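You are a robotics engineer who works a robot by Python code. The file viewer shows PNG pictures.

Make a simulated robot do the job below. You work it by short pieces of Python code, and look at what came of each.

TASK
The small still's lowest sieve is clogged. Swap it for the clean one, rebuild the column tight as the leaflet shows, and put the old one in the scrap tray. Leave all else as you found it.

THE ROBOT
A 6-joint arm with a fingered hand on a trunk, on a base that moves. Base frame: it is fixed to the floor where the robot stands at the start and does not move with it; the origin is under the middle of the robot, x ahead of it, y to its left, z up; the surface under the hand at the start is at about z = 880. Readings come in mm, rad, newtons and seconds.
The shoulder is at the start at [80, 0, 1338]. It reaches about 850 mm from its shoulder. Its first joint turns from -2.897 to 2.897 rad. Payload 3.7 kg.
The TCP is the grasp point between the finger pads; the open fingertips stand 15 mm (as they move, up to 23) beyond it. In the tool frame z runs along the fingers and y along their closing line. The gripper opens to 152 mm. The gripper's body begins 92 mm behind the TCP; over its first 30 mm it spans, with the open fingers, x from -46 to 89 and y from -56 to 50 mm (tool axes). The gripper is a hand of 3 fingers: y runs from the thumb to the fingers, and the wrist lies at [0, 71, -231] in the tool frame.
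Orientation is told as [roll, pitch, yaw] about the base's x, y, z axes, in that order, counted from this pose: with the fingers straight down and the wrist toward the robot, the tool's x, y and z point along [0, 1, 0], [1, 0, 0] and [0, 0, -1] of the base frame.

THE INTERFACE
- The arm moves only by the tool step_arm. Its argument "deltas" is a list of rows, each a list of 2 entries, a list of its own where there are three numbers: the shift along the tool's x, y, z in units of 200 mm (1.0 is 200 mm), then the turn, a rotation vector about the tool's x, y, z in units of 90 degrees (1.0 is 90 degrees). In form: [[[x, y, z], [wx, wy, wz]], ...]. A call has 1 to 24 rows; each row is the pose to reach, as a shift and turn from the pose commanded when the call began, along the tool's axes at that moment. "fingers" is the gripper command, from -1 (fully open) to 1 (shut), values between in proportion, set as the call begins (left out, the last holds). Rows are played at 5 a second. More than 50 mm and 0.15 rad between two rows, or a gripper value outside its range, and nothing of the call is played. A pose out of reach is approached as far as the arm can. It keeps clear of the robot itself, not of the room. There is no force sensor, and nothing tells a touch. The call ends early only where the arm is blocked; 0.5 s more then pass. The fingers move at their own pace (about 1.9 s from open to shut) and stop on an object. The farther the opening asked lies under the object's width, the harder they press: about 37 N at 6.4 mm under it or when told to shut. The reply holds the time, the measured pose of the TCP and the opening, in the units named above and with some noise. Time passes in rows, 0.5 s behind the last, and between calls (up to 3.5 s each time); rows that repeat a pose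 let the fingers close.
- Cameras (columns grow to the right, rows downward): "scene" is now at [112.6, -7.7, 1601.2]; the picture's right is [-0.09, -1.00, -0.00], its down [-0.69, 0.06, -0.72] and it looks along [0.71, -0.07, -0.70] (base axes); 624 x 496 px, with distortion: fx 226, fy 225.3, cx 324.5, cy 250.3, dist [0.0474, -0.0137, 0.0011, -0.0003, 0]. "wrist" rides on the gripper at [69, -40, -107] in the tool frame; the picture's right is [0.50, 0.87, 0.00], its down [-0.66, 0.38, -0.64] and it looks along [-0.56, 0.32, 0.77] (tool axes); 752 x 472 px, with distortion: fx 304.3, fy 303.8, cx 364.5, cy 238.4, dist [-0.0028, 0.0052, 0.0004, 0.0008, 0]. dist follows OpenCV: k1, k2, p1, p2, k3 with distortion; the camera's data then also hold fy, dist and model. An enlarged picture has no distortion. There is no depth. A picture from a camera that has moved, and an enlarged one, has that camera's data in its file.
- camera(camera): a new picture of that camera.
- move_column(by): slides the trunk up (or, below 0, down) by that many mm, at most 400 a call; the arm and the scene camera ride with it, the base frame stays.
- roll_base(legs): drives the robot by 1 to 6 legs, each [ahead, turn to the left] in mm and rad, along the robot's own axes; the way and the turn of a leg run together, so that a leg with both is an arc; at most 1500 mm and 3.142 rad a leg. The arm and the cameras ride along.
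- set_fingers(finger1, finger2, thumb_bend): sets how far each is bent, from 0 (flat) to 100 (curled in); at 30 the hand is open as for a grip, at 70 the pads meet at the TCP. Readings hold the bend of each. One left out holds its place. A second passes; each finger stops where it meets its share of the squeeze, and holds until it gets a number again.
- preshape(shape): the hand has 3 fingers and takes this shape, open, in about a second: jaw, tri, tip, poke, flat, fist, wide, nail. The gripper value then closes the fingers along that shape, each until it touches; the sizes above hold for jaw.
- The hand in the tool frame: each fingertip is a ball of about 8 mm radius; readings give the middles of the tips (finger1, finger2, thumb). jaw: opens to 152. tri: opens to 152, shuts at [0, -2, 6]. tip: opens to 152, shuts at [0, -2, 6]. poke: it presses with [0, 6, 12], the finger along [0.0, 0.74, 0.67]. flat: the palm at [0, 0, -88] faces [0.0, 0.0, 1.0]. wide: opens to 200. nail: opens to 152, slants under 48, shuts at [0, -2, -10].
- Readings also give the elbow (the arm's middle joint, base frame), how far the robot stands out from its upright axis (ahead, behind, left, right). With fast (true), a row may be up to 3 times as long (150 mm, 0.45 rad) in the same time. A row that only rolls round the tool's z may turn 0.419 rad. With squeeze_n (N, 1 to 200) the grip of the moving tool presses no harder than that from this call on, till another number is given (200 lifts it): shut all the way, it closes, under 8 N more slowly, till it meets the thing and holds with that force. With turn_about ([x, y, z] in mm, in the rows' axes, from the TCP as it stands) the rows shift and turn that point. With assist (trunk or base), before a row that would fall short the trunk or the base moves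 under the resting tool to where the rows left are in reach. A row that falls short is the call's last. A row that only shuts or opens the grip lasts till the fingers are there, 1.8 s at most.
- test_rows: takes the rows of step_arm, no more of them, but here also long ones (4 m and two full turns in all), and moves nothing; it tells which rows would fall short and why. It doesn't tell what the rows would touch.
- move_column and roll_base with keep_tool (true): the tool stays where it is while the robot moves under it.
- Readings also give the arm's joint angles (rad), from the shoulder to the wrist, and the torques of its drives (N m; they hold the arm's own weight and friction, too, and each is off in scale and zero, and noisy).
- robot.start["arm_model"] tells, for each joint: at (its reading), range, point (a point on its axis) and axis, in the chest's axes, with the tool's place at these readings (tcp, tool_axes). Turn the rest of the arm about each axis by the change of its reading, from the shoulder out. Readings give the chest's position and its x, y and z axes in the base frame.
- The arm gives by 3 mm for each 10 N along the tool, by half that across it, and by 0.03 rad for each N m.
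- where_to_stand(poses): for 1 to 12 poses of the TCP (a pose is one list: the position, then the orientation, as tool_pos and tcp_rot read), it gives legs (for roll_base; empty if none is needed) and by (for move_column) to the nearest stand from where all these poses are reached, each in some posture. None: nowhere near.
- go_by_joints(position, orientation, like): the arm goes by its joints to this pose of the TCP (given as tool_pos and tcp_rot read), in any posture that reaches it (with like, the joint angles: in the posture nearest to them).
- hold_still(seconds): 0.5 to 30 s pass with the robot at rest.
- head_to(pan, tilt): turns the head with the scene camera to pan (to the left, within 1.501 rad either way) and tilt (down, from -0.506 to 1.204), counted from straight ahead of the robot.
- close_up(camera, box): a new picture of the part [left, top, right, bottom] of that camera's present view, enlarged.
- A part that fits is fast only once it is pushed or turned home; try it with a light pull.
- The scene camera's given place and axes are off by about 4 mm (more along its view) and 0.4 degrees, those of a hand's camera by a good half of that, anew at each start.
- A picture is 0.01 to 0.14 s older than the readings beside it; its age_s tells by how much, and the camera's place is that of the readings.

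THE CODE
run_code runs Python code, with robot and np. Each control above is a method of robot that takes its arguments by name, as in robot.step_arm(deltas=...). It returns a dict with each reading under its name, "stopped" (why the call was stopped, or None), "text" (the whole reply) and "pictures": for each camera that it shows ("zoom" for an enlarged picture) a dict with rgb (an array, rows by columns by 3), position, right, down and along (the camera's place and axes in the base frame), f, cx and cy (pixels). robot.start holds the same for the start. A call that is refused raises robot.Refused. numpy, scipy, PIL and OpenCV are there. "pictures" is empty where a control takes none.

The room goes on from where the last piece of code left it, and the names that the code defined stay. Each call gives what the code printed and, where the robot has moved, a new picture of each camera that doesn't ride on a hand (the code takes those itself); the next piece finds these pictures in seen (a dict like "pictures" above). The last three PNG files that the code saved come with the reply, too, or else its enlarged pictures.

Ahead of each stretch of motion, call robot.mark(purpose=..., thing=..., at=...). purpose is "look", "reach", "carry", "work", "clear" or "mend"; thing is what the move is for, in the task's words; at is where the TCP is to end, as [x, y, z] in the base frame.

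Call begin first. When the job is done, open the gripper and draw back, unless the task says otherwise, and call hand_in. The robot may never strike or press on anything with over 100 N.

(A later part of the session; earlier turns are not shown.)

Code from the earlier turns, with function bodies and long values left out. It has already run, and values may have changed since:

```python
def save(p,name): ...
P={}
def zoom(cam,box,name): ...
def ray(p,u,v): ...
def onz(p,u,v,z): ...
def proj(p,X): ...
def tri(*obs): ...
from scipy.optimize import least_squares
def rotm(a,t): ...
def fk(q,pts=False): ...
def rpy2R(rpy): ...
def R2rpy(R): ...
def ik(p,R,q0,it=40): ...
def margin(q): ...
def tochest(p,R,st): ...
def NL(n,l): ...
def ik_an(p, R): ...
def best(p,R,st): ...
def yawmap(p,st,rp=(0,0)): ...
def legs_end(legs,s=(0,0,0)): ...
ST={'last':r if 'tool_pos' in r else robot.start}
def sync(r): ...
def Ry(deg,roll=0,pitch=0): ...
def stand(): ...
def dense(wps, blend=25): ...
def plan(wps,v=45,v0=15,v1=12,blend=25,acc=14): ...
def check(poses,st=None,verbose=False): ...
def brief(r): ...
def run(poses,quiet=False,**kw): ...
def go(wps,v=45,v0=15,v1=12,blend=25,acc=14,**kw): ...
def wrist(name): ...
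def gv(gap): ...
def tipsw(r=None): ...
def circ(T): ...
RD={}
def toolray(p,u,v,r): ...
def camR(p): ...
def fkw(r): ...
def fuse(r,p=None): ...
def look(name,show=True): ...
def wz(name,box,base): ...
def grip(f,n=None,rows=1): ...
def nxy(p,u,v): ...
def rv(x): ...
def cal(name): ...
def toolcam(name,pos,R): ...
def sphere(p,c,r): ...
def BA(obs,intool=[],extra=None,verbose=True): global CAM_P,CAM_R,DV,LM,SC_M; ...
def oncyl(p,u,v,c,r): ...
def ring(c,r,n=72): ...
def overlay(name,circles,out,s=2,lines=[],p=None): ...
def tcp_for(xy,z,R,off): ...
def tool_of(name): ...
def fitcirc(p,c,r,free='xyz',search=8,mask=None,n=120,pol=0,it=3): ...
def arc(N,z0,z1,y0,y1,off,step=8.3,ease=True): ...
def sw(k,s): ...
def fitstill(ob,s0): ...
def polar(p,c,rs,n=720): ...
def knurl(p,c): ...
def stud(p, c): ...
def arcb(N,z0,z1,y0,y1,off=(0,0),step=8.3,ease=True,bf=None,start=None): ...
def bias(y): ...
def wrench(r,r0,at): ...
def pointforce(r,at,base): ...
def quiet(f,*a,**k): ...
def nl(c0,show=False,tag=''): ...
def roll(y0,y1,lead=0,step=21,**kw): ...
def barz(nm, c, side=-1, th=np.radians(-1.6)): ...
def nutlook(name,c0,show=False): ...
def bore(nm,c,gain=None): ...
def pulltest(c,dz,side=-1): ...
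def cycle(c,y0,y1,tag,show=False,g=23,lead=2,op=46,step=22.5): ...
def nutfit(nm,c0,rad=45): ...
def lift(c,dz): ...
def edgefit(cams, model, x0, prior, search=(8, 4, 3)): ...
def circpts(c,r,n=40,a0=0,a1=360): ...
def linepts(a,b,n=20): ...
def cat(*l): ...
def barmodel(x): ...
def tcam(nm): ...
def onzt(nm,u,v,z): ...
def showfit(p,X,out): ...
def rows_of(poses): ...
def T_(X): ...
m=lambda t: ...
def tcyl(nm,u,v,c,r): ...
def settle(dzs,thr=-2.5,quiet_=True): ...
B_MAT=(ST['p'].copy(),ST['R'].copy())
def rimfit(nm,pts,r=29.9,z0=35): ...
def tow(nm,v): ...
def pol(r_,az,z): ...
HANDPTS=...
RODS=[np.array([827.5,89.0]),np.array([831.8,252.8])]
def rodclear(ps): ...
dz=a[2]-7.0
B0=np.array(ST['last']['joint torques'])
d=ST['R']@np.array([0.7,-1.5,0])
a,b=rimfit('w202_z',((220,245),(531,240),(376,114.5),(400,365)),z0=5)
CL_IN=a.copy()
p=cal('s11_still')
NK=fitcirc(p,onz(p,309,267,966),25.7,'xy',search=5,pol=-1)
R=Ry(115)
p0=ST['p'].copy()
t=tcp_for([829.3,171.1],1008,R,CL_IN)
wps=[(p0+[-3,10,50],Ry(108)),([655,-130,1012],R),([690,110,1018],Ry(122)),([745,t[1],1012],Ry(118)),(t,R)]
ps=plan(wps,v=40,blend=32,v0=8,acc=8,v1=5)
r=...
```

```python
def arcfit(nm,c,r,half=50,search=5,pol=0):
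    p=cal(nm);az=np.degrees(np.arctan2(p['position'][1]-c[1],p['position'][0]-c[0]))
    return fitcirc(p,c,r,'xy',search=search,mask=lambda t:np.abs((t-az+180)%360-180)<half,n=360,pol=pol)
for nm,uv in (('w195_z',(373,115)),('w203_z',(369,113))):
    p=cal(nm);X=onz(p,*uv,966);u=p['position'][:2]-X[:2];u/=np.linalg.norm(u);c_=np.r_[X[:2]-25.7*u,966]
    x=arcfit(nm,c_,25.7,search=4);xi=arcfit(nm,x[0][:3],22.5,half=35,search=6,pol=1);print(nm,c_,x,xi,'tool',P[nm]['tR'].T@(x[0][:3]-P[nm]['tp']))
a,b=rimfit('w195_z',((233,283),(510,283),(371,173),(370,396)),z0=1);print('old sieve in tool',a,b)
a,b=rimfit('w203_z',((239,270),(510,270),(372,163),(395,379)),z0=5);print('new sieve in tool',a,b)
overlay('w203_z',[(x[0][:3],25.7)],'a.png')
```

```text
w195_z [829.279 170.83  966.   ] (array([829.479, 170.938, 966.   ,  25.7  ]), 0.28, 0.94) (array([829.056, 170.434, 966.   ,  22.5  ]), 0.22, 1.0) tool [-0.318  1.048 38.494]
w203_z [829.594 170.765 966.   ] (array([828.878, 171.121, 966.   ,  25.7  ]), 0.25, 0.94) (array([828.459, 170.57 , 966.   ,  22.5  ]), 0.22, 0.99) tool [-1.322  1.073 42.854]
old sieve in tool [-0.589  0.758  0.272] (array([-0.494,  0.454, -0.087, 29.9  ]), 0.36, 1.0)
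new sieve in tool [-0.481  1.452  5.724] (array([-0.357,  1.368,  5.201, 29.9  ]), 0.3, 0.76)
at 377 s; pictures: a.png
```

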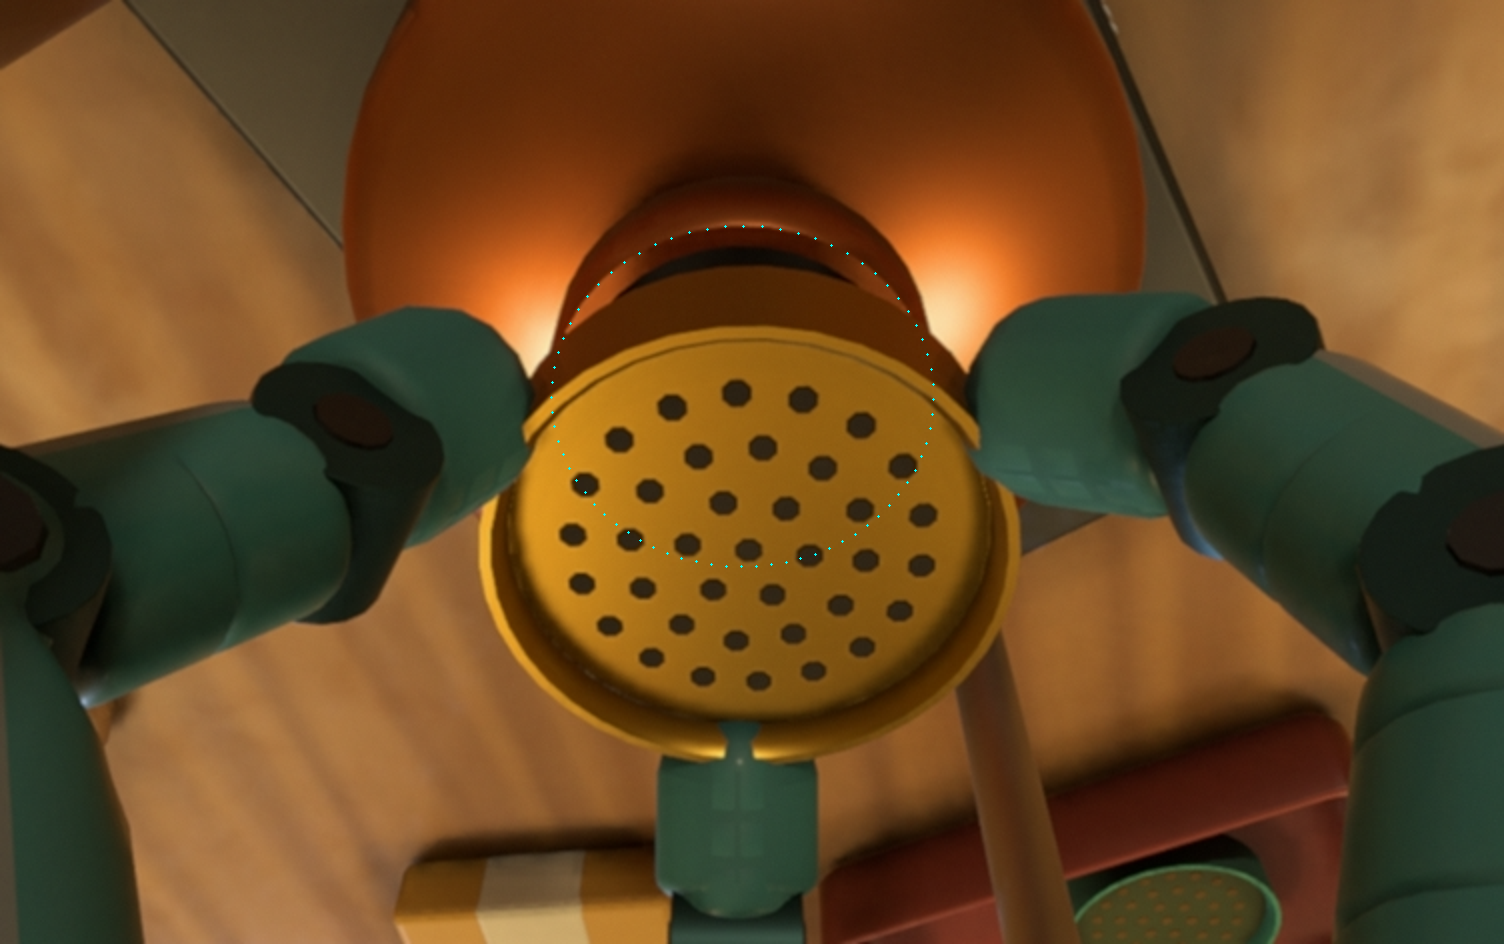

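```python
r=go([(ST['p']+[0.3,0.4,-20.5],R)],v=9,v0=8,v1=3,acc=3)
look('w204',False);wz('w204_z',[265,80,475,310],'w204')
e=P['w204']['tp'];print('sieve centre',e+P['w204']['tR']@np.array([-0.4,1.4,5.4]))
```

```text
t 378.1 stopped None pos [828.0, 169.1, 987.4] rot [ -0.11   0.17 114.94] gap 53.8 bend [56.0, 56.0, 56.0] 
  tips [[31.2, 17.9, 6.0], [-30.0, 17.0, 6.7], [0.3, -33.3, 5.1]] 
  q [-0.161, 0.773, 0.0, 1.227, -0.682, -1.733, -2.046] tq [1.06, 18.94, 1.12, 5.9, -0.75, 0.31, 0.34] chest [209.1, 145.8, 1360.3]
w204 fused [828.592 169.365 987.689] cmd [830.16  170.107 987.5  ] dev [-1.567 -0.742  0.189] spread [0.725 0.198 0.65 ] rot dev [-0.127 -0.167  0.008] 
   tip circle (array([827.301, 170.178, 981.753]), 34.603059969949356) in tool (array([0.838, 1.3  , 5.933]), 34.60410082170415)
sieve centre [828.379 170.791 982.285]
at 378 s; pictures: scene, w204_z.png
```

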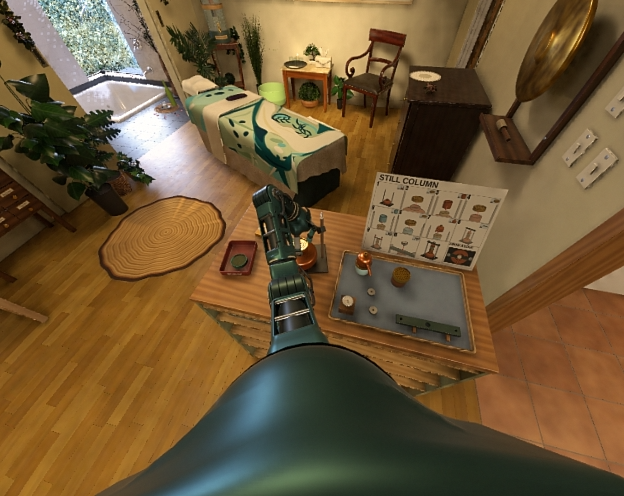

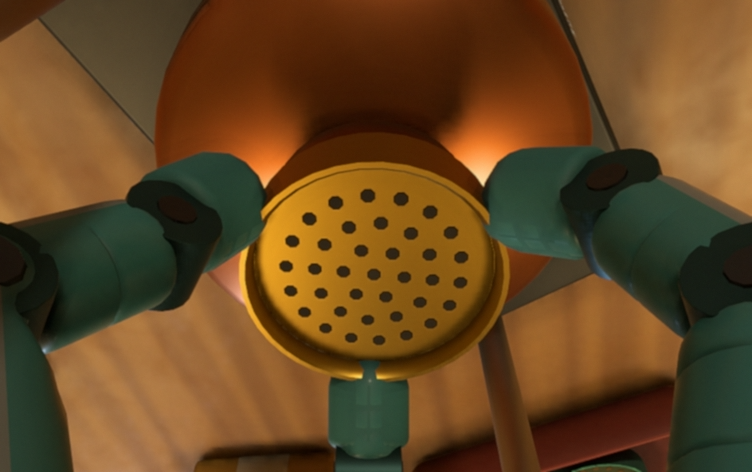

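```python
B0=np.array(ST['last']['joint torques']);p0=ST['p']+[0.6,0.3,0]
r=run([(p0+[0,0,-3],R),(p0+[0,0,-6.5],R),(p0+[0,0,-9.5],R),(p0+[0,0,-12],R)])
look('w205',False);wz('w205_z',[265,80,475,310],'w205');print(pointforce(r,tipsw().mean(0),B0))
a,b=rimfit('w205_z',((239,270),(510,270),(372,163),(395,379)),z0=5);print(b,tow('w205',b[0]))
```

```text
t 379.5 stopped None pos [829.3, 169.3, 977.9] rot [ -0.17   0.34 115.11] gap 53.7 bend [56.0, 56.0, 56.0] 
  tips [[31.2, 17.9, 6.0], [-29.6, 17.4, 6.1], [0.3, -33.3, 5.1]] 
  q [-0.161, 0.764, 0.0, 1.204, -0.679, -1.705, -2.023] tq [2.19, 15.33, 1.14, 3.48, -0.64, -0.13, 0.19] chest [208.8, 146.1, 1360.4]
w205 fused [828.855 169.974 977.862] cmd [830.76  170.407 975.5  ] dev [-1.905 -0.432  2.362] spread [0.562 0.635 0.754] rot dev [-0.191 -0.352  0.09 ] 
   tip circle (array([827.518, 170.685, 972.123]), 34.54490907482936) in tool (array([0.935, 1.241, 5.733]), 34.54695463305052)
(array([-0.915, -1.732, -7.095]), array([1.387]))
(array([-1.441,  2.449,  6.79 , 29.9  ]), 0.82, 0.68) [829.163 172.781 971.065]
at 379 s; pictures: scene, w205_z.png
```

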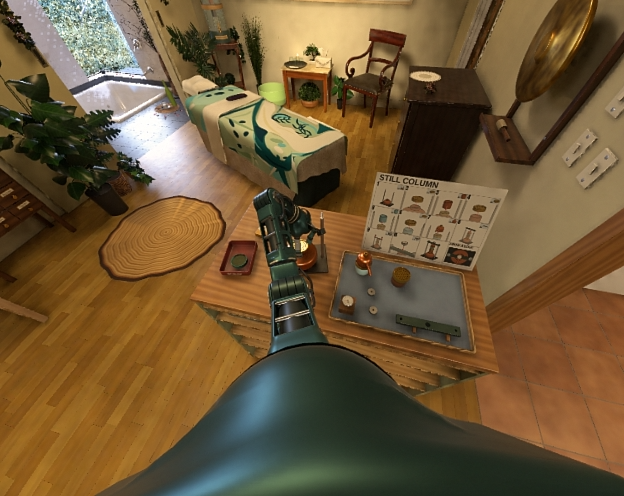

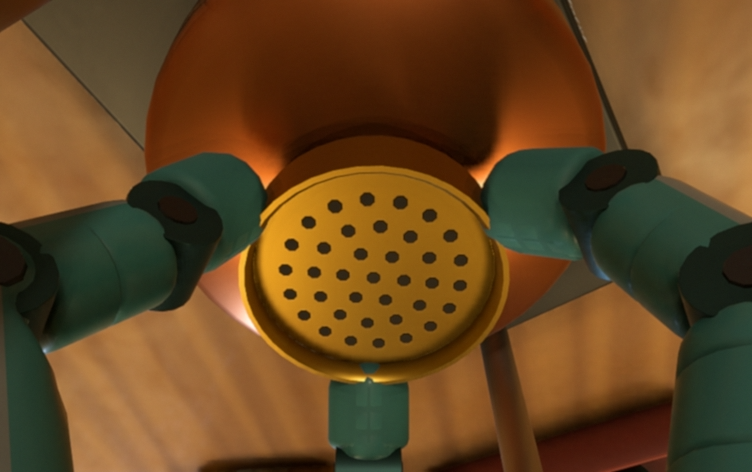

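```python
robot.mark(purpose='clear',thing='clean sieve',at=[829,170,1096])
r=run([(ST['p']+[0,0.3,1.0],R),(ST['p']+[0,0.5,2.0],R),(ST['p']+[0,0.5,2.5],R)],fingers=gv(72))
look('w206',False);wz('w206_z',[265,110,475,310],'w206')
def tiltfit(nm,c,r=29.9,search=(8,4,3)):
    p=cal(nm)
    def model(x):
        X,T=circpts([0,0,0],r,120);Rr=rv([x[3],x[4],0]);return X@Rr.T+x[:3],T@Rr.T
    x=edgefit([p],model,np.r_[c,0,0],np.array([5,5,5,.1,.1]),search=search);return x[0][:3],np.degrees(x[0][3:]),x[1:]
print(fitcirc(cal('w206_z'),[829,171,972.8],29.9,'xyz',search=5),tiltfit('w206_z',[829,171,972.8],search=(5,3,3)))
```

```text
t 380.6 stopped None pos [829.5, 169.8, 977.7] rot [  0.06   0.17 115.05] gap 71.4 bend [52.0, 51.0, 51.0] 
  tips [[36.3, 22.3, 5.6], [-37.4, 21.8, 6.3], [-0.3, -43.1, 6.2]] 
  q [-0.162, 0.768, 0.0, 1.196, -0.679, -1.707, -2.021] tq [0.24, 17.89, 0.93, 4.25, -0.58, 0.22, 0.38] chest [208.9, 145.8, 1360.3]
w206 fused [829.156 169.743 977.114] cmd [830.76  170.907 978.   ] dev [-1.604 -1.163 -0.886] spread [0.304 0.317 0.437] rot dev [-0.151 -0.083  0.005] 
   tip circle (array([829.57 , 169.803, 971.08 ]), 42.997400920192206) in tool (array([-0.4  , -0.103,  6.033]), 42.99720038097974)
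(array([829.088, 170.896, 972.852,  29.9  ]), 0.23, 0.86) (array([829.277, 171.651, 971.23 ]), array([0.939, 1.222]), (0.47, 0.79, 120))
at 381 s; pictures: scene, w206_z.png
```

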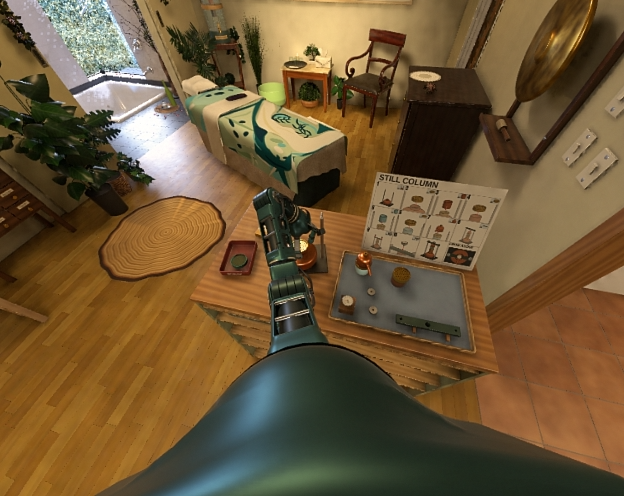

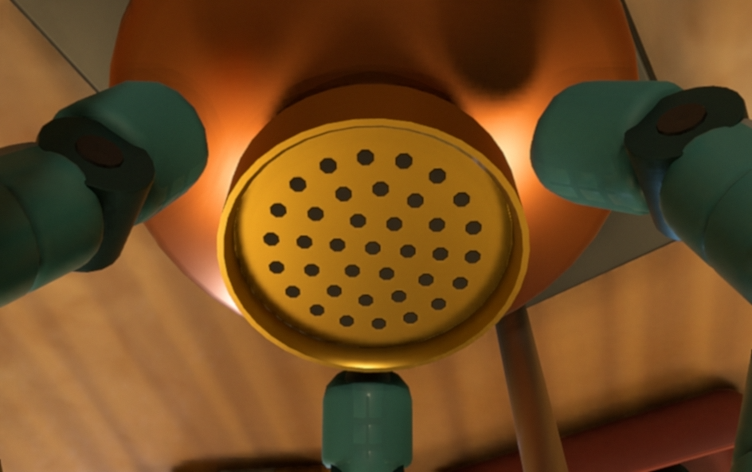

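```python
r=robot.move_column(by=118);ST['last']=r;brief(r)
e=fuse(r)[0];ST['p']=ST['p']+[0,0,118];print(e-ST['p'])
ST['p']=ST['p']+[-2.2,-0.6,0];ST['p'][2]=e[2]-1.2
p0=ST['p'].copy();R=Ry(110);t=B_MAT[0]
wps=[(p0+[-60,0,0],Ry(117)),([735,130,1085],Ry(120)),([690,-60,1050],Ry(113)),([t[0],t[1],1000],R),([t[0],t[1],966],R)]
ps=plan(wps,v=44,blend=30,v0=10,acc=10,v1=6);print(len(ps),check(ps),rodclear(ps))
if check(ps)>0.02 and rodclear(ps)>1:
    robot.mark(purpose='reach',thing='copper ring with middle sieve',at=[693,-177,904])
    r=run(ps);look('w207',False);wz('w207_z',[265,80,475,260],'w207')
    x=fitcirc(cal('w207_z'),[692.7,-178,935.5],29.9,'xyz',search=12);print(x,P['w207']['tR'].T@(x[0][:3]-P['w207']['tp']))
    p=zoom('scene',[276,244,328,296],'s13_still')
```

```text
t 382.6 stopped None pos [829.1, 170.0, 1095.2] rot [  0.06   0.17 115.16] gap 71.9 bend [52.0, 51.0, 51.0] 
  tips [[38.3, 21.6, 5.7], [-37.4, 21.8, 6.3], [0.2, -43.9, 6.1]] 
  q [-0.162, 0.768, 0.0, 1.199, -0.679, -1.709, -2.023] tq [1.39, 18.46, 0.95, 5.71, -0.61, 0.14, 0.34] chest [209.5, 146.9, 1478.0]
[-1.397 -0.236 -0.877]
15 0.177 7.2
t 386.0 stopped None pos [694.0, -177.9, 968.4] rot [ -0.17   0.34 110.12] gap 71.9 bend [52.0, 51.0, 51.0] 
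  tips [[38.3, 21.6, 5.7], [-37.4, 21.8, 6.3], [0.2, -43.9, 6.1]] 
  q [0.604, 0.497, 0.0, 1.22, -0.424, -1.148, -2.454] tq [0.92, 14.86, 1.12, 5.58, -0.5, 0.35, 0.31] chest [209.4, 146.6, 1478.0]
w207 fused [ 694.155 -177.413  968.186] cmd [ 692.2  -176.54  966.  ] dev [ 1.955 -0.872  2.186] spread [0.203 0.983 0.201] rot dev [-0.231 -0.317  0.133] 
   tip circle (array([ 693.882, -177.741,  962.152]), 43.71995700481225) in tool (array([ 0.392, -0.181,  6.033]), 43.71962140393676)
(array([ 694.812, -174.581,  932.367,   29.9  ]), 1.25, 0.57) [-1.455  2.636 35.81 ]
at 386 s; pictures: scene, w207_z.png, s13_still.png
```

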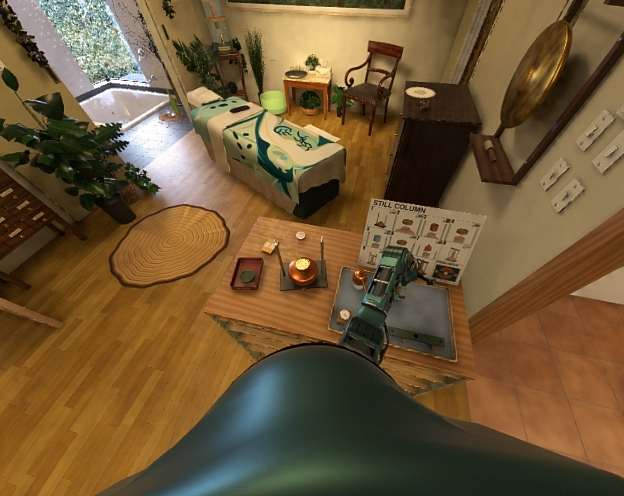

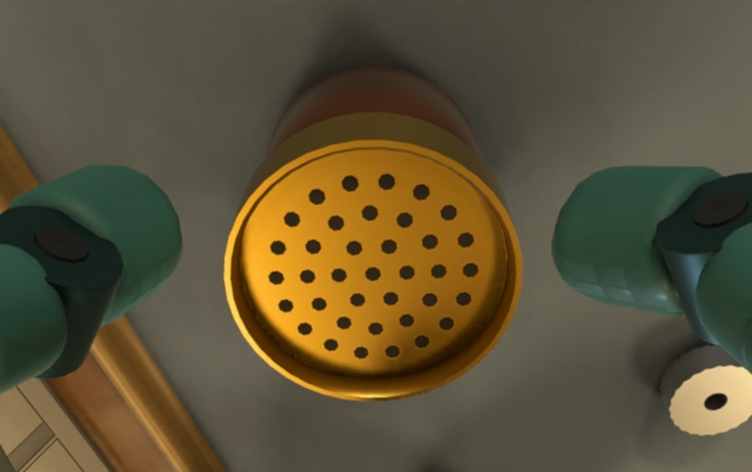

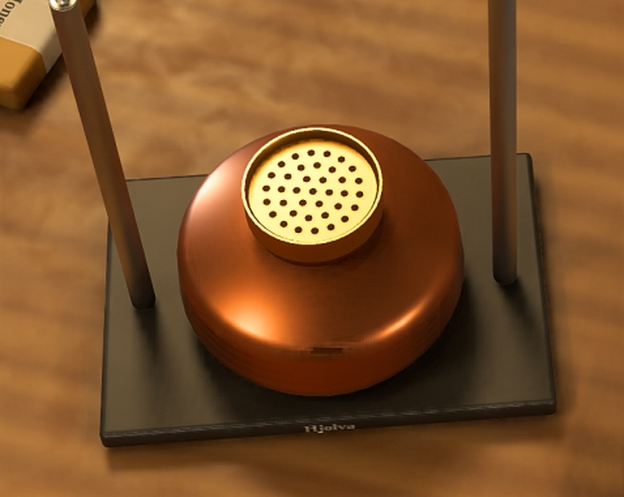

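```python
a,b=rimfit('w207_z',((224,268),(522,268),(373,140),(374,401)));print(a,b,tow('w207',b[0]));a=b[0]
d=P['w207']['tR']@np.array([a[0],a[1],0])
r=go([(ST['p']+[d[0]*0.8,d[1]*0.8,-22],R),(np.r_[ST['p'][:2]+d[:2]*0.8,903.5],R)],v=16,v0=10,v1=4,acc=5,blend=0)
r=grip(1,10)
look('w208',False);wz('w208_z',[265,80,475,330],'w208');print(pointforce(r,tipsw().mean(0),np.array(RD['w191']['joint torques'])))
```

```text
[-0.766  1.531 33.133] (array([-0.688,  1.378, 33.053, 29.9  ]), 0.23, 0.95) [ 694.51  -176.015  935.128]
t 387.4 stopped None pos [694.5, -177.5, 905.8] rot [ -0.17   0.17 110.12] gap 71.9 bend [52.0, 51.0, 51.0] 
  tips [[38.3, 21.6, 5.7], [-37.4, 21.8, 6.3], [0.2, -43.9, 6.1]] 
  q [0.602, 0.532, 0.0, 0.922, -0.496, -0.915, -2.318] tq [0.61, 15.22, 1.35, 5.19, -0.39, 0.46, 0.36] chest [209.5, 146.7, 1478.0]
t 388.9 stopped None pos [694.5, -177.2, 905.7] rot [ -0.29   0.34 110.18] gap 51.0 bend [56.0, 58.0, 57.0] 
  tips [[29.7, 16.8, 5.0], [-27.4, 16.0, 5.6], [0.1, -31.9, 5.5]] 
  q [0.602, 0.531, 0.0, 0.923, -0.496, -0.915, -2.318] tq [1.07, 15.21, 0.17, 4.93, -0.61, 0.5, 0.4] chest [209.6, 146.8, 1477.9]
w208 fused [ 695.128 -176.97   906.006] cmd [ 692.338 -175.316  903.5  ] dev [ 2.79  -1.654  2.506] spread [0.541 0.807 0.437] rot dev [-0.211 -0.276  0.175] 
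   tip circle (array([ 693.635, -176.83 ,  900.636]), 32.598765628951085) in tool (array([1.37 , 0.673, 5.367]), 32.59812911965691)
(array([ 0.894, -1.428, -2.627]), array([4.992]))
at 389 s; pictures: scene, w208_z.png
```

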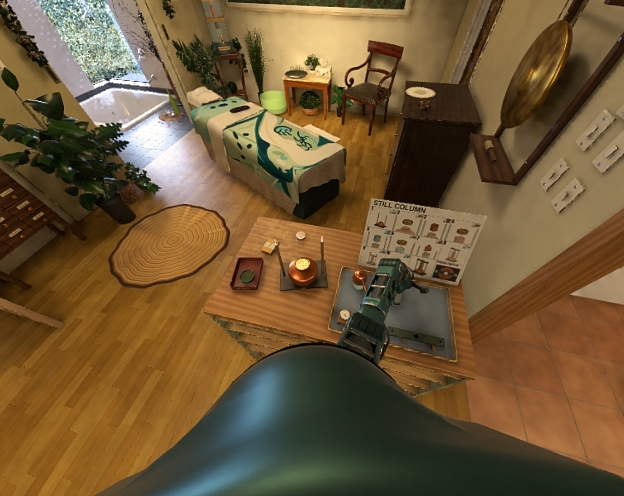

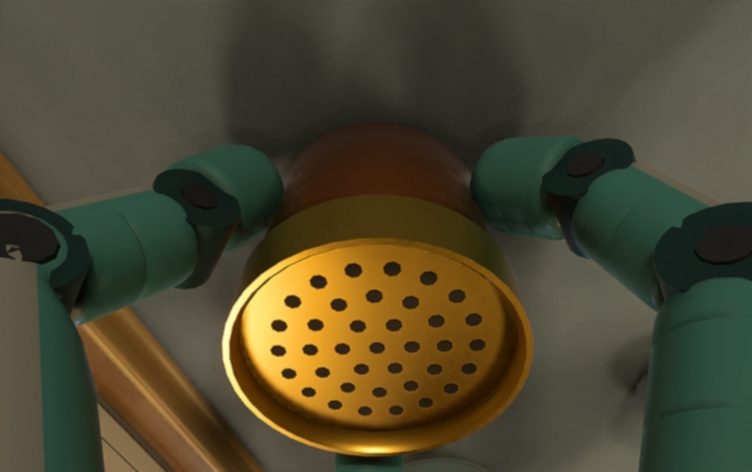

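```python
p0=ST['p'].copy();R=Ry(115);t=tcp_for([829.1,171.0],1016,R,(1.0,0.6))-[0.5,0.3,0]
wps=[(p0+[0,0,40],Ry(110)),([668,-30,1018],Ry(113)),([725,160,1026],Ry(118)),([785,t[1],1020],R),(t,R)]
ps=plan(wps,v=34,blend=28,v0=5,acc=7,v1=5);print(len(ps),check(ps),rodclear(ps))
if check(ps)>0.02 and rodclear(ps)>1:
    robot.mark(purpose='carry',thing='copper ring with middle sieve',at=[830,171,992])
    r=run(ps);look('w209',False);wz('w209_z',[265,80,475,330],'w209');wz('w209_y',[300,95,440,195],'w209')
```

```text
20 0.285 6.5
t 393.6 stopped None pos [829.7, 168.9, 1019.6] rot [ -0.4   -0.06 115.28] gap 49.4 bend [56.0, 58.0, 57.0] 
  tips [[29.6, 17.4, 5.8], [-27.1, 15.1, 5.8], [0.1, -31.9, 5.5]] 
  q [-0.161, 0.721, 0.0, 1.004, -0.667, -1.511, -1.873] tq [0.82, 18.62, 1.32, 5.76, -0.77, 0.15, 0.28] chest [209.8, 146.9, 1478.0]
w209 fused [ 829.927  170.526 1019.515] cmd [ 829.76   170.579 1016.   ] dev [ 0.167 -0.053  3.515] spread [0.194 1.249 0.113] rot dev [ 0.204 -0.391  0.312] 
   tip circle (array([ 828.043,  170.196, 1013.808]), 32.454600676870044) in tool (array([1.889, 0.506, 5.7  ]), 32.455099955061065)
at 394 s; pictures: scene, w209_z.png, w209_y.png
```

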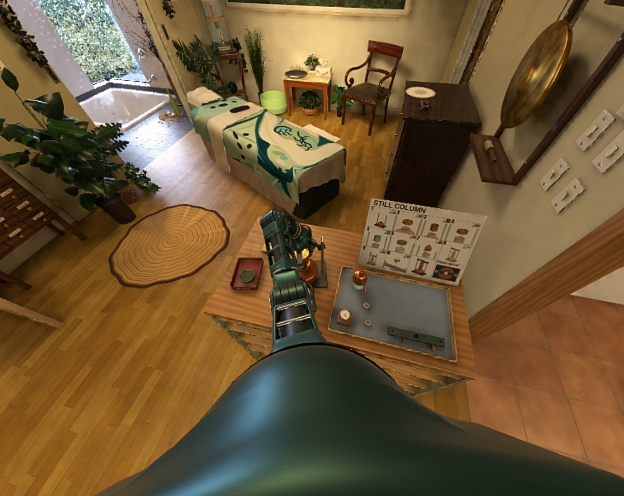

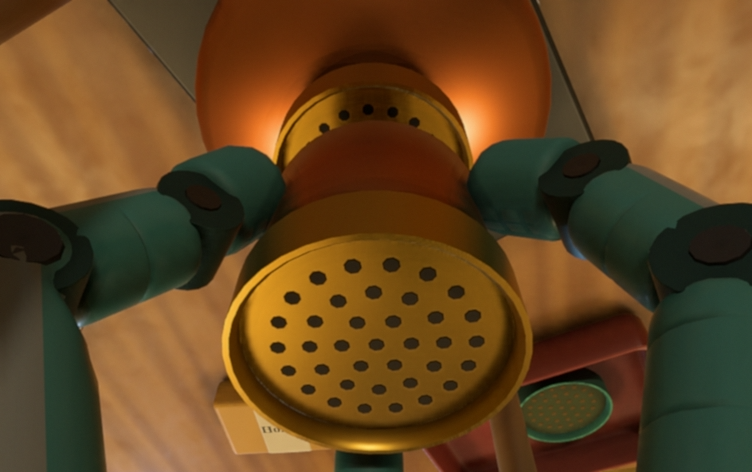

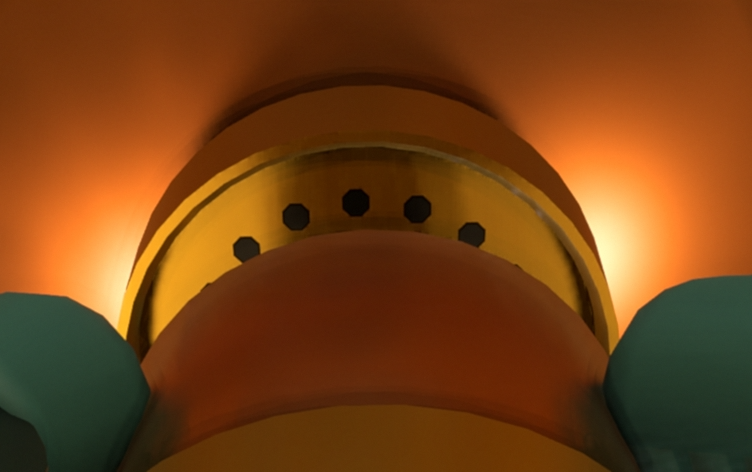

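```python
def circxy(nm,pts,z,r):
    tc=tcam(nm);Q=np.array([onz(tc,u,v,z)[:2] for u,v in pts]);s=least_squares(lambda c:np.linalg.norm(Q-c,axis=1)-r,[0,0])
    x=fitcirc(tc,np.r_[s.x,z],r,'xy',search=3,mask=lambda t:np.abs((t+30+180)%360-180)<62,n=360,it=2);return s.x,s.fun.round(1),x
zr=P['w209']['tp'][2]-972.8
A1=circxy('w209_y',((372,131),(125,305),(612,305),(200,190),(540,188)),zr,29.9);print('rim',A1)
A2=circxy('w209_y',((378,230),(160,332),(595,335),(240,259),(520,269)),24.3,25.7);print('copper',A2)
print(rimfit('w209_z',((222,345),(532,345),(380,234),(376,452)),z0=-30))
```

```text
rim (array([-0.675,  1.322]), array([-0. , -0.1, -0.2, -0. ,  0.2]), (array([-0.664,  1.035, 46.715, 29.9  ]), 0.35, 0.8))
copper (array([2.298, 0.175]), array([-0.4,  0.3,  0.5,  0.2, -0.2]), (array([ 2.08 ,  0.327, 24.3  , 25.7  ]), 1.19, 0.56))
(array([  1.002,   0.906, -28.561]), (array([  1.386,   0.635, -28.99 ,  29.9  ]), 0.41, 0.84))
at 394 s; pictures: none, as the robot has not moved
```

```python
r=go([(ST['p']+[1.6,1.8,-18.5],R)],v=8,v0=7,v1=3,acc=3)
look('w210',False);wz('w210_y',[300,95,440,195],'w210')
```

```text
t 394.9 stopped None pos [830.5, 170.9, 1000.0] rot [ -0.4   -0.06 115.28] gap 49.3 bend [56.0, 58.0, 57.0] 
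  tips [[29.6, 17.4, 5.8], [-27.1, 15.1, 5.8], [0.1, -31.9, 5.5]] 
  q [-0.164, 0.735, 0.0, 0.899, -0.674, -1.443, -1.815] tq [0.54, 19.78, 1.04, 5.3, -0.9, 0.27, 0.33] chest [210.0, 146.9, 1478.0]
w210 fused [831.571 172.172 999.658] cmd [831.36  172.379 997.5  ] dev [ 0.211 -0.206  2.158] spread [0.76  1.089 0.391] rot dev [ 0.161 -0.342  0.308] 
   tip circle (array([829.682, 171.838, 993.952]), 32.45470254086279) in tool (array([1.889, 0.506, 5.7  ]), 32.455099955061065)
at 395 s; pictures: scene, w210_y.png
```

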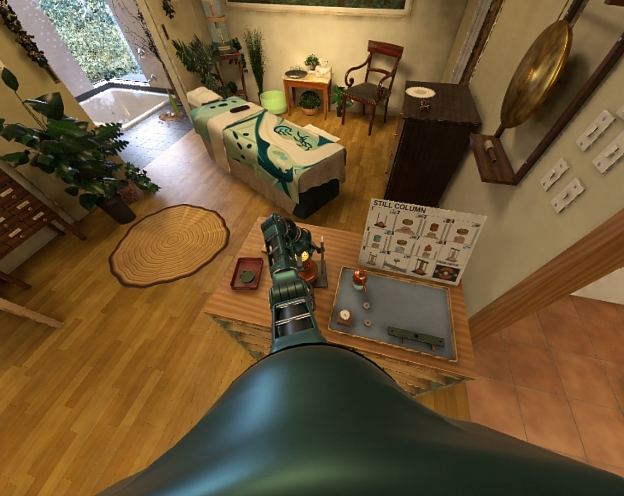

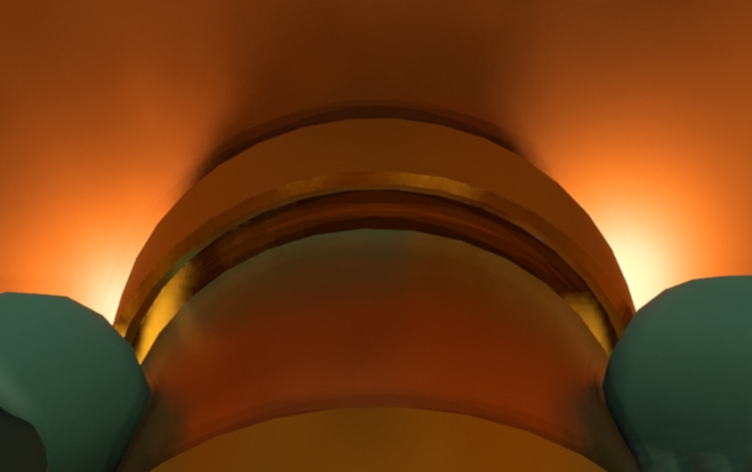

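```python
B0=np.array(ST['last']['joint torques']);p0=ST['p']+[-0.3,-0.3,0]
r=run([(p0+[0,0,-3],R),(p0+[0,0,-6],R),(p0+[0,0,-8.3],R),(p0+[0,0,-10],R)])
look('w211',False);wz('w211_z',[265,80,475,330],'w211');print(pointforce(r,tipsw().mean(0),B0))
a,b=rimfit('w211_z',((222,345),(532,345),(380,234),(376,452)),z0=-30);print(b,tow('w211',b[0]))
```

```text
t 396.2 stopped None pos [832.4, 170.6, 991.3] rot [ -0.4    0.17 115.28] gap 49.8 bend [57.0, 58.0, 57.0] 
  tips [[30.1, 16.9, 4.9], [-27.1, 15.1, 5.8], [0.1, -31.9, 5.5]] 
  q [-0.162, 0.744, 0.0, 0.855, -0.677, -1.414, -1.794] tq [0.91, 15.7, 1.29, 3.75, -0.36, 0.16, 0.46] chest [207.8, 144.6, 1478.0]
w211 fused [831.813 170.504 992.768] cmd [831.06  172.079 987.5  ] dev [ 0.753 -1.575  5.268] spread [0.548 0.068 1.123] rot dev [ 0.057 -0.443  0.305] 
   tip circle (array([829.818, 170.17 , 987.361]), 32.51835351360643) in tool (array([1.986, 0.562, 5.4  ]), 32.51673130807556)
(array([ 0.726,  0.039, -7.608]), array([4.256]))
(array([ -0.195,   1.8  , -27.691,  29.9  ]), 0.75, 0.67) [ 831.005  172.187 1020.456]
at 396 s; pictures: scene, w211_z.png
```

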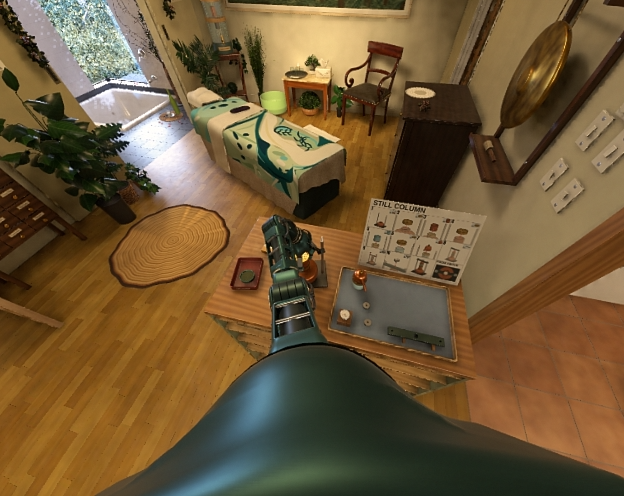

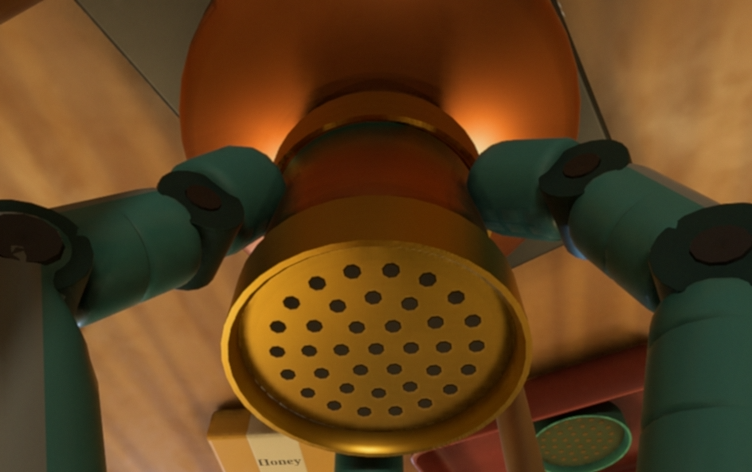

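```python
robot.mark(purpose='clear',thing='copper ring with middle sieve',at=[830,171,1052])
r=run([(ST['p']+[0,0,1.0],R),(ST['p']+[-0.5,0,2.0],R),(ST['p']+[-1,0,2.5],R)],fingers=gv(71))
print(circ(np.array(r['fingertips'])))
if circ(np.array(r['fingertips']))[1]>41:
    r=go([(np.array([829.3,171.3,1050]),R)],v=18,v0=8,v1=8,acc=6)
    look('w212',False);wz('w212_z',[265,80,475,260],'w212')
```

```text
t 397.5 stopped None pos [832.6, 170.7, 991.4] rot [ -0.46   0.   115.39] gap 71.1 bend [51.0, 52.0, 51.0] 
  tips [[38.4, 22.1, 5.9], [-37.5, 22.1, 6.0], [0.4, -42.7, 6.1]] 
  q [-0.162, 0.74, 0.0, 0.866, -0.675, -1.419, -1.798] tq [0.73, 16.51, 1.39, 4.83, -0.46, 0.02, 0.38] chest [209.2, 147.0, 1477.9]
(array([0.45 , 0.813, 6.   ]), 43.51268304825348)
t 398.8 stopped None pos [831.5, 169.5, 1053.2] rot [ -0.46   0.   115.39] gap 71.1 bend [51.0, 52.0, 51.0] 
  tips [[38.4, 22.1, 5.9], [-38.1, 22.2, 5.9], [0.4, -42.7, 6.1]] 
  q [-0.161, 0.738, 0.0, 1.098, -0.667, -1.599, -1.943] tq [1.73, 17.99, 1.49, 4.47, -0.51, 0.14, 0.32] chest [208.9, 147.0, 1477.9]
w212 fused [ 831.356  170.701 1053.414] cmd [ 829.3  171.3 1050. ] dev [ 2.056 -0.599  3.414] spread [0.608 1.027 0.275] rot dev [ 0.15  -0.403  0.38 ] 
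   tip circle (array([ 830.857,  171.572, 1047.445]), 43.70507378652694) in tool (array([0.122, 1.005, 5.967]), 43.70567122412404)
at 399 s; pictures: scene, w212_z.png
```

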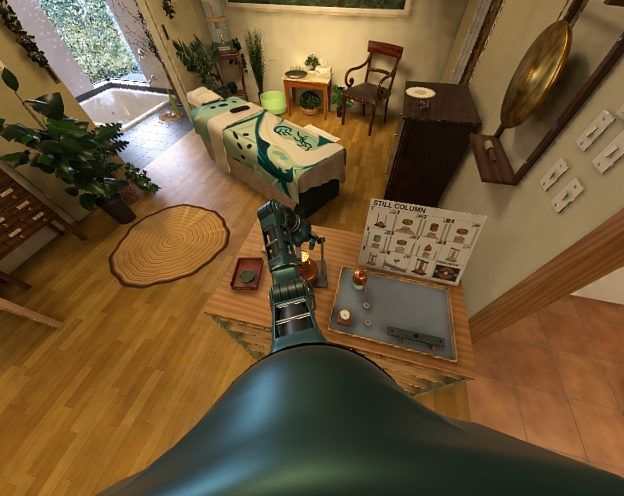

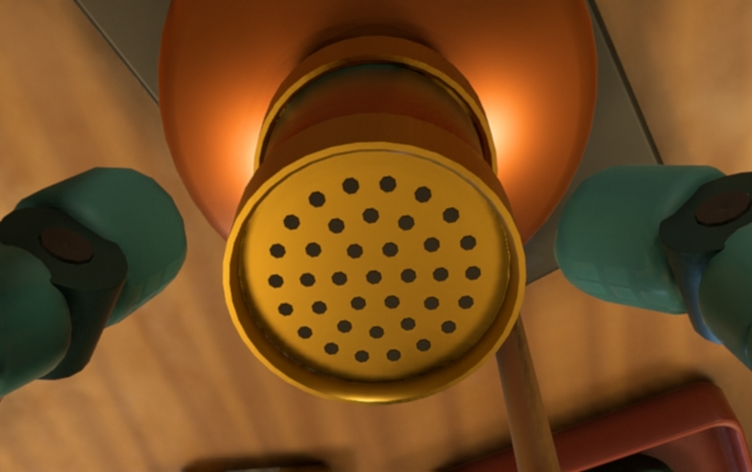

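```python
a,b=rimfit('w212_z',((222,272),(525,270),(373,141),(376,404)));MID=tow('w212',b[0]);print(a,b,MID)
p0=ST['p'].copy();R=Ry(100);t=np.array([757.8,-56.0])
wps=[(p0+[-70,0,3],Ry(115)),([720,110,1052],Ry(113)),([742,-20,1030],Ry(103)),([t[0],t[1],1018],R),([t[0],t[1],990],R)]
ps=plan(wps,v=40,blend=16,v0=9,acc=9,v1=6);print(len(ps),check(ps),rodclear(ps))
if check(ps)>0.02 and rodclear(ps)>1:
    robot.mark(purpose='reach',thing='glass with top sieve and cap',at=[759,-57,906])
    r=run(ps);look('w213');wz('w213_z',[265,60,505,260],'w213')
    p=zoom('scene',[272,228,332,296],'s14_still')
```

```text
[-0.087  1.238 31.051] (array([-0.075,  1.303, 30.741, 29.9  ]), 0.25, 0.93) [ 831.082  171.992 1022.674]
13 0.215 7.3
t 401.8 stopped None pos [759.7, -57.9, 991.3] rot [ -0.11  -0.06 100.04] gap 71.2 bend [51.0, 52.0, 51.0] 
  tips [[38.4, 22.1, 5.9], [-38.1, 22.2, 5.9], [0.4, -42.7, 6.1]] 
  q [0.295, 0.569, 0.0, 1.182, -0.62, -1.426, -2.042] tq [1.42, 15.68, 1.05, 5.49, -0.61, 0.33, 0.4] chest [209.2, 146.8, 1477.9]
w213 fused [759.923 -57.809 991.194] cmd [757.8 -56.  990. ] dev [ 2.123 -1.809  1.194] spread [0.556 1.201 0.185] rot dev [ 0.063 -0.084  0.007] 
   tip circle (array([759.636, -56.834, 985.227]), 43.705579704245885) in tool (array([0.122, 1.005, 5.967]), 43.70567122412404)
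at 402 s; pictures: scene, w213.png, w213_z.png, s14_still.png
```

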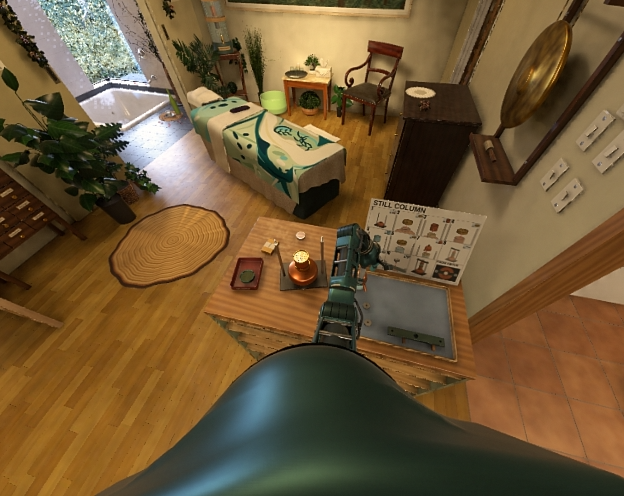

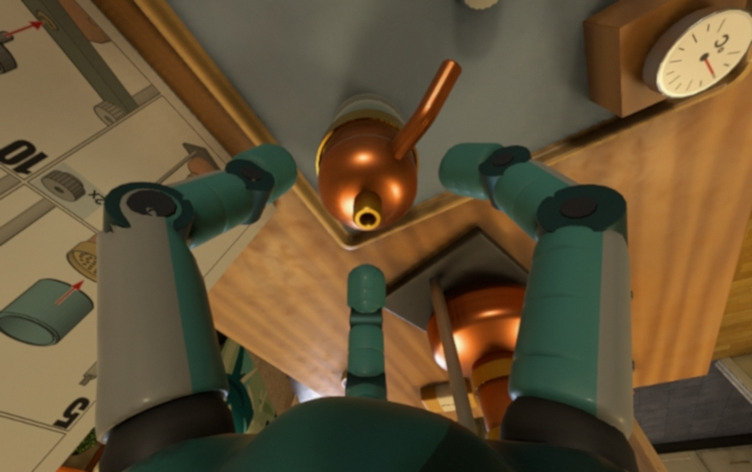

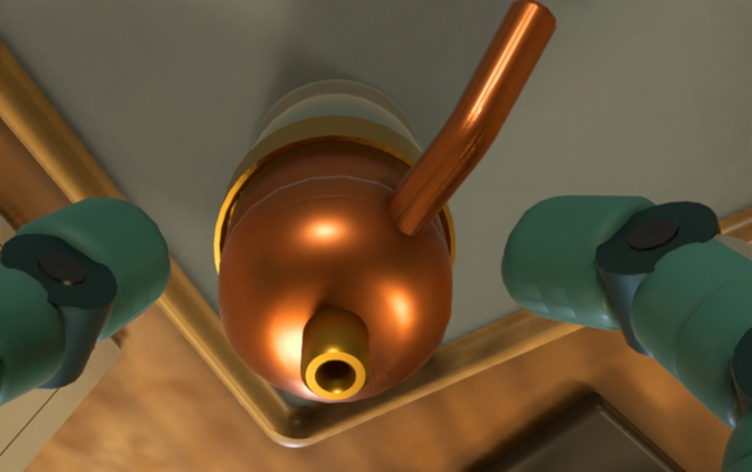

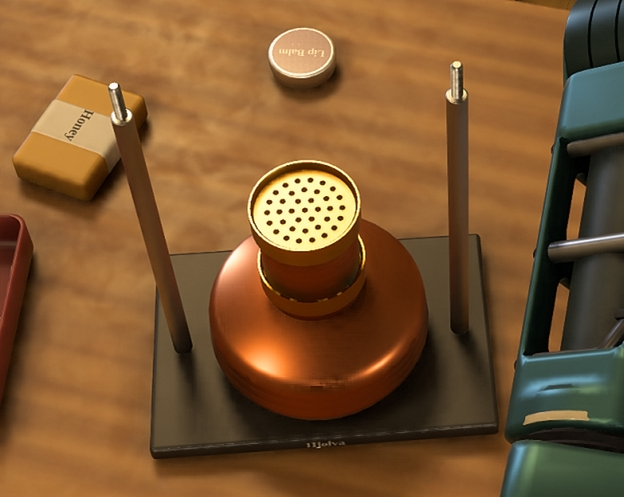

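```python
r=go([(ST['p']+[-0.3,0.5,-45],R),(ST['p']+[-0.3,0.5,-85.3],R)],v=15,v0=10,v1=4,acc=4,blend=0)
r=grip(1,10)
look('w214');wz('w214_z',[265,80,505,300],'w214')
```

```text
t 403.6 stopped None pos [759.7, -57.5, 905.9] rot [  0.    -0.06 100.04] gap 71.2 bend [51.0, 52.0, 51.0] 
  tips [[38.4, 22.1, 5.9], [-38.1, 22.2, 5.9], [0.4, -42.7, 6.1]] 
  q [0.293, 0.62, 0.0, 0.763, -0.688, -1.134, -1.81] tq [0.84, 16.21, 1.3, 5.3, -0.63, 0.17, 0.42] chest [209.0, 146.8, 1477.9]
t 405.2 stopped None pos [760.2, -57.8, 905.9] rot [ -0.11  -0.06 100.04] gap 48.6 bend [56.0, 58.0, 58.0] 
  tips [[29.2, 17.1, 5.4], [-27.3, 15.9, 6.6], [0.2, -31.0, 6.4]] 
  q [0.293, 0.621, 0.0, 0.761, -0.688, -1.133, -1.808] tq [0.75, 16.43, 0.93, 4.39, -0.56, 0.01, 0.27] chest [209.1, 146.7, 1477.9]
w214 fused [759.947 -56.937 906.628] cmd [757.5 -55.5 904.7] dev [ 2.447 -1.437  1.928] spread [0.192 1.068 0.683] rot dev [ 0.077 -0.067  0.033] 
   tip circle (array([758.499, -56.025, 900.495]), 32.16170549699477) in tool (array([1.276, 1.143, 6.133]), 32.16138626123829)
at 405 s; pictures: scene, w214.png, w214_z.png
```

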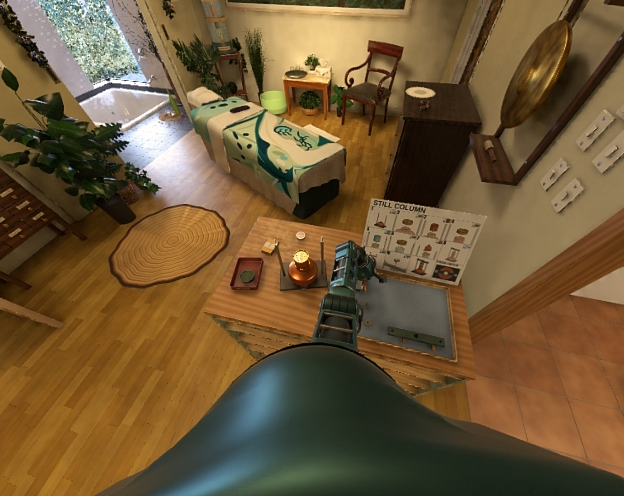

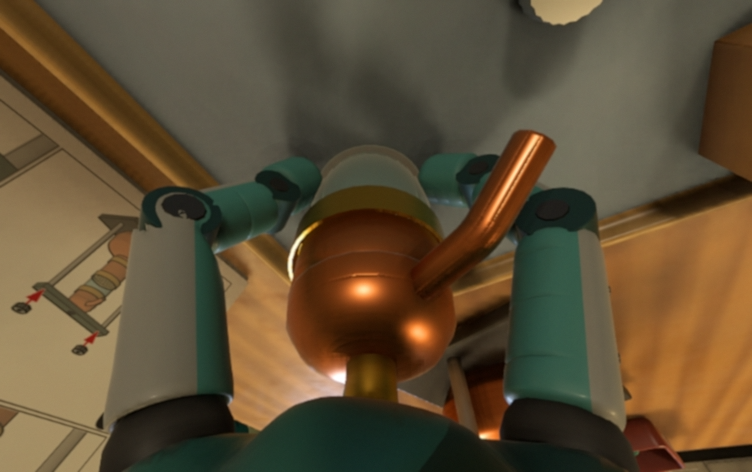

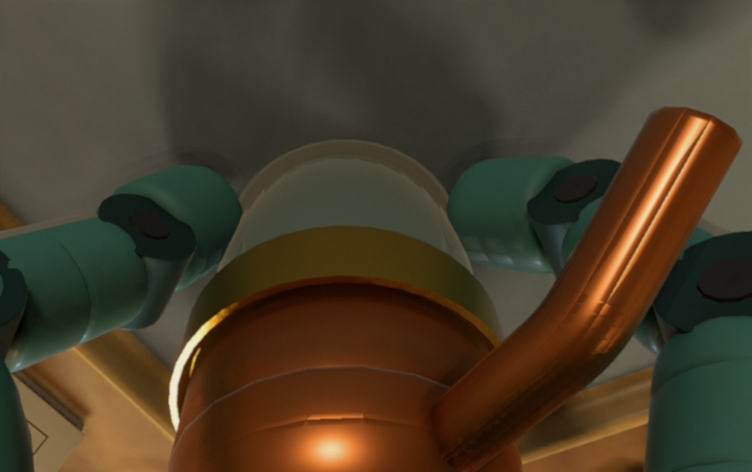

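```python
import inspect
wps=[((757.5,-55.5,904.7),Ry(100)),((757.5,-55.5,960),Ry(100)),((712,50,1025),Ry(103)),((735,155,1056),Ry(103)),((785,173,1062),Ry(93)),((829.5,171.3,1062),Ry(92))]
print(HANDPTS,RODS)
p=robot.camera(camera='scene')['pictures']['scene'];save(p,'s_now.png')
zoom('scene',[250,200,420,335],'s_z')
```

```text
[([np.float64(76.21023553303061), np.float64(-43.99999999999999), -95], 16), ([np.float64(76.21023553303061), np.float64(-43.99999999999999), -120], 16), ([np.float64(56.29165124598852), np.float64(-32.49999999999999), -105], 18), ([np.float64(56.29165124598852), np.float64(32.49999999999999), -45], 11), ([np.float64(-56.29165124598852), np.float64(32.49999999999999), -45], 11), ([np.float64(-1.1940306291686693e-14), np.float64(-65.0), -45], 11), ([np.float64(38.105117766515306), np.float64(21.999999999999996), 6], 10), ([np.float64(-38.105117766515306), np.float64(21.999999999999996), 6], 10), ([np.float64(-8.082668874372531e-15), np.float64(-44.0), 6], 10), ([0, 0, -115], 52), ([0, 25, -175], 42), ([0, 60, -220], 45)] [array([827.5,  89. ]), array([831.8, 252.8])]
at 405 s; pictures: s_now.png, s_z.png
```

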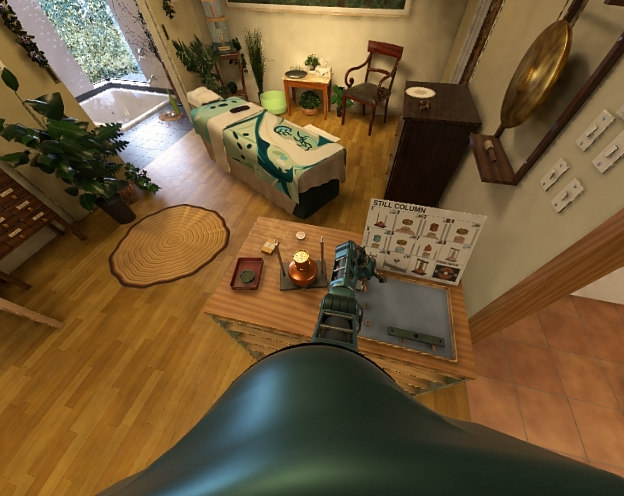

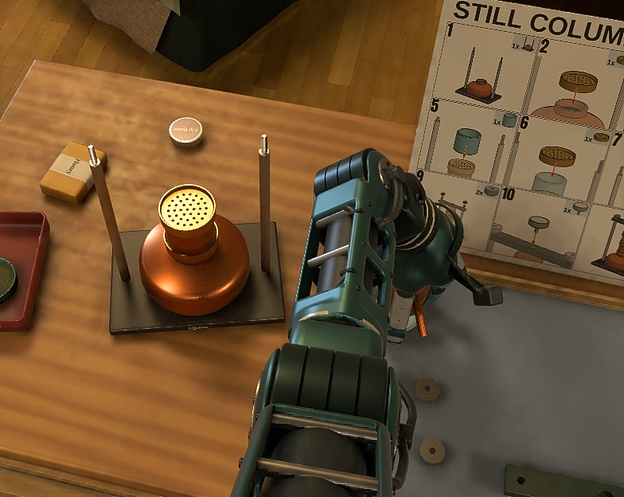

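View w214.png

```text
The path w214.png is not an absolute path, it should start with `/`. Maybe you meant /w214.png?
```

```python
import os;print(os.getcwd())
wps=[((757.5,-55.5,955),Ry(100)),((712,50,1025),Ry(103)),((735,155,1056),Ry(103)),((785,173,1062),Ry(93)),((829.5,171.3,1062),Ry(92))]
ps=plan(wps,v=32,v0=8,v1=8,blend=30,acc=8)
print(len(ps),check(ps),rodclear(ps))
for p_,R_ in ps: print(p_.round(0),round(np.degrees(R2rpy(R_))[2],1),check([(p_,R_)]),rodclear([(p_,R_)]))
save(P['w214'],'a.png');save(P['w214_z'],'b.png')
```

```text
/workdir/runs/start0
16 0.083 1.5
[758. -56. 912.] 100.0 0.789 66.9
[758. -56. 928.] 100.0 0.782 67.8
[756. -52. 949.] 100.0 0.699 70.9
[749. -35. 969.] 100.6 0.594 70.3
[738. -11. 985.] 101.3 0.496 53.4
[ 728.   13. 1001.] 102.0 0.404 44.2
[ 718.   38. 1016.] 102.6 0.318 45.4
[ 716.   64. 1029.] 103.0 0.247 50.3
[ 721.   92. 1038.] 103.0 0.191 50.6
[ 728.  121. 1046.] 103.0 0.143 51.3
[ 737.  147. 1054.] 103.0 0.11 55.8
[ 757.  163. 1059.] 98.6 0.083 38.4
[ 784.  171. 1061.] 93.3 0.087 26.5
[ 807.  172. 1062.] 92.5 0.14 9.3
[ 822.  172. 1062.] 92.2 0.189 1.5
[ 830.  171. 1062.] 92.0 0.218 1.5
at 405 s; pictures: a.png, b.png
```

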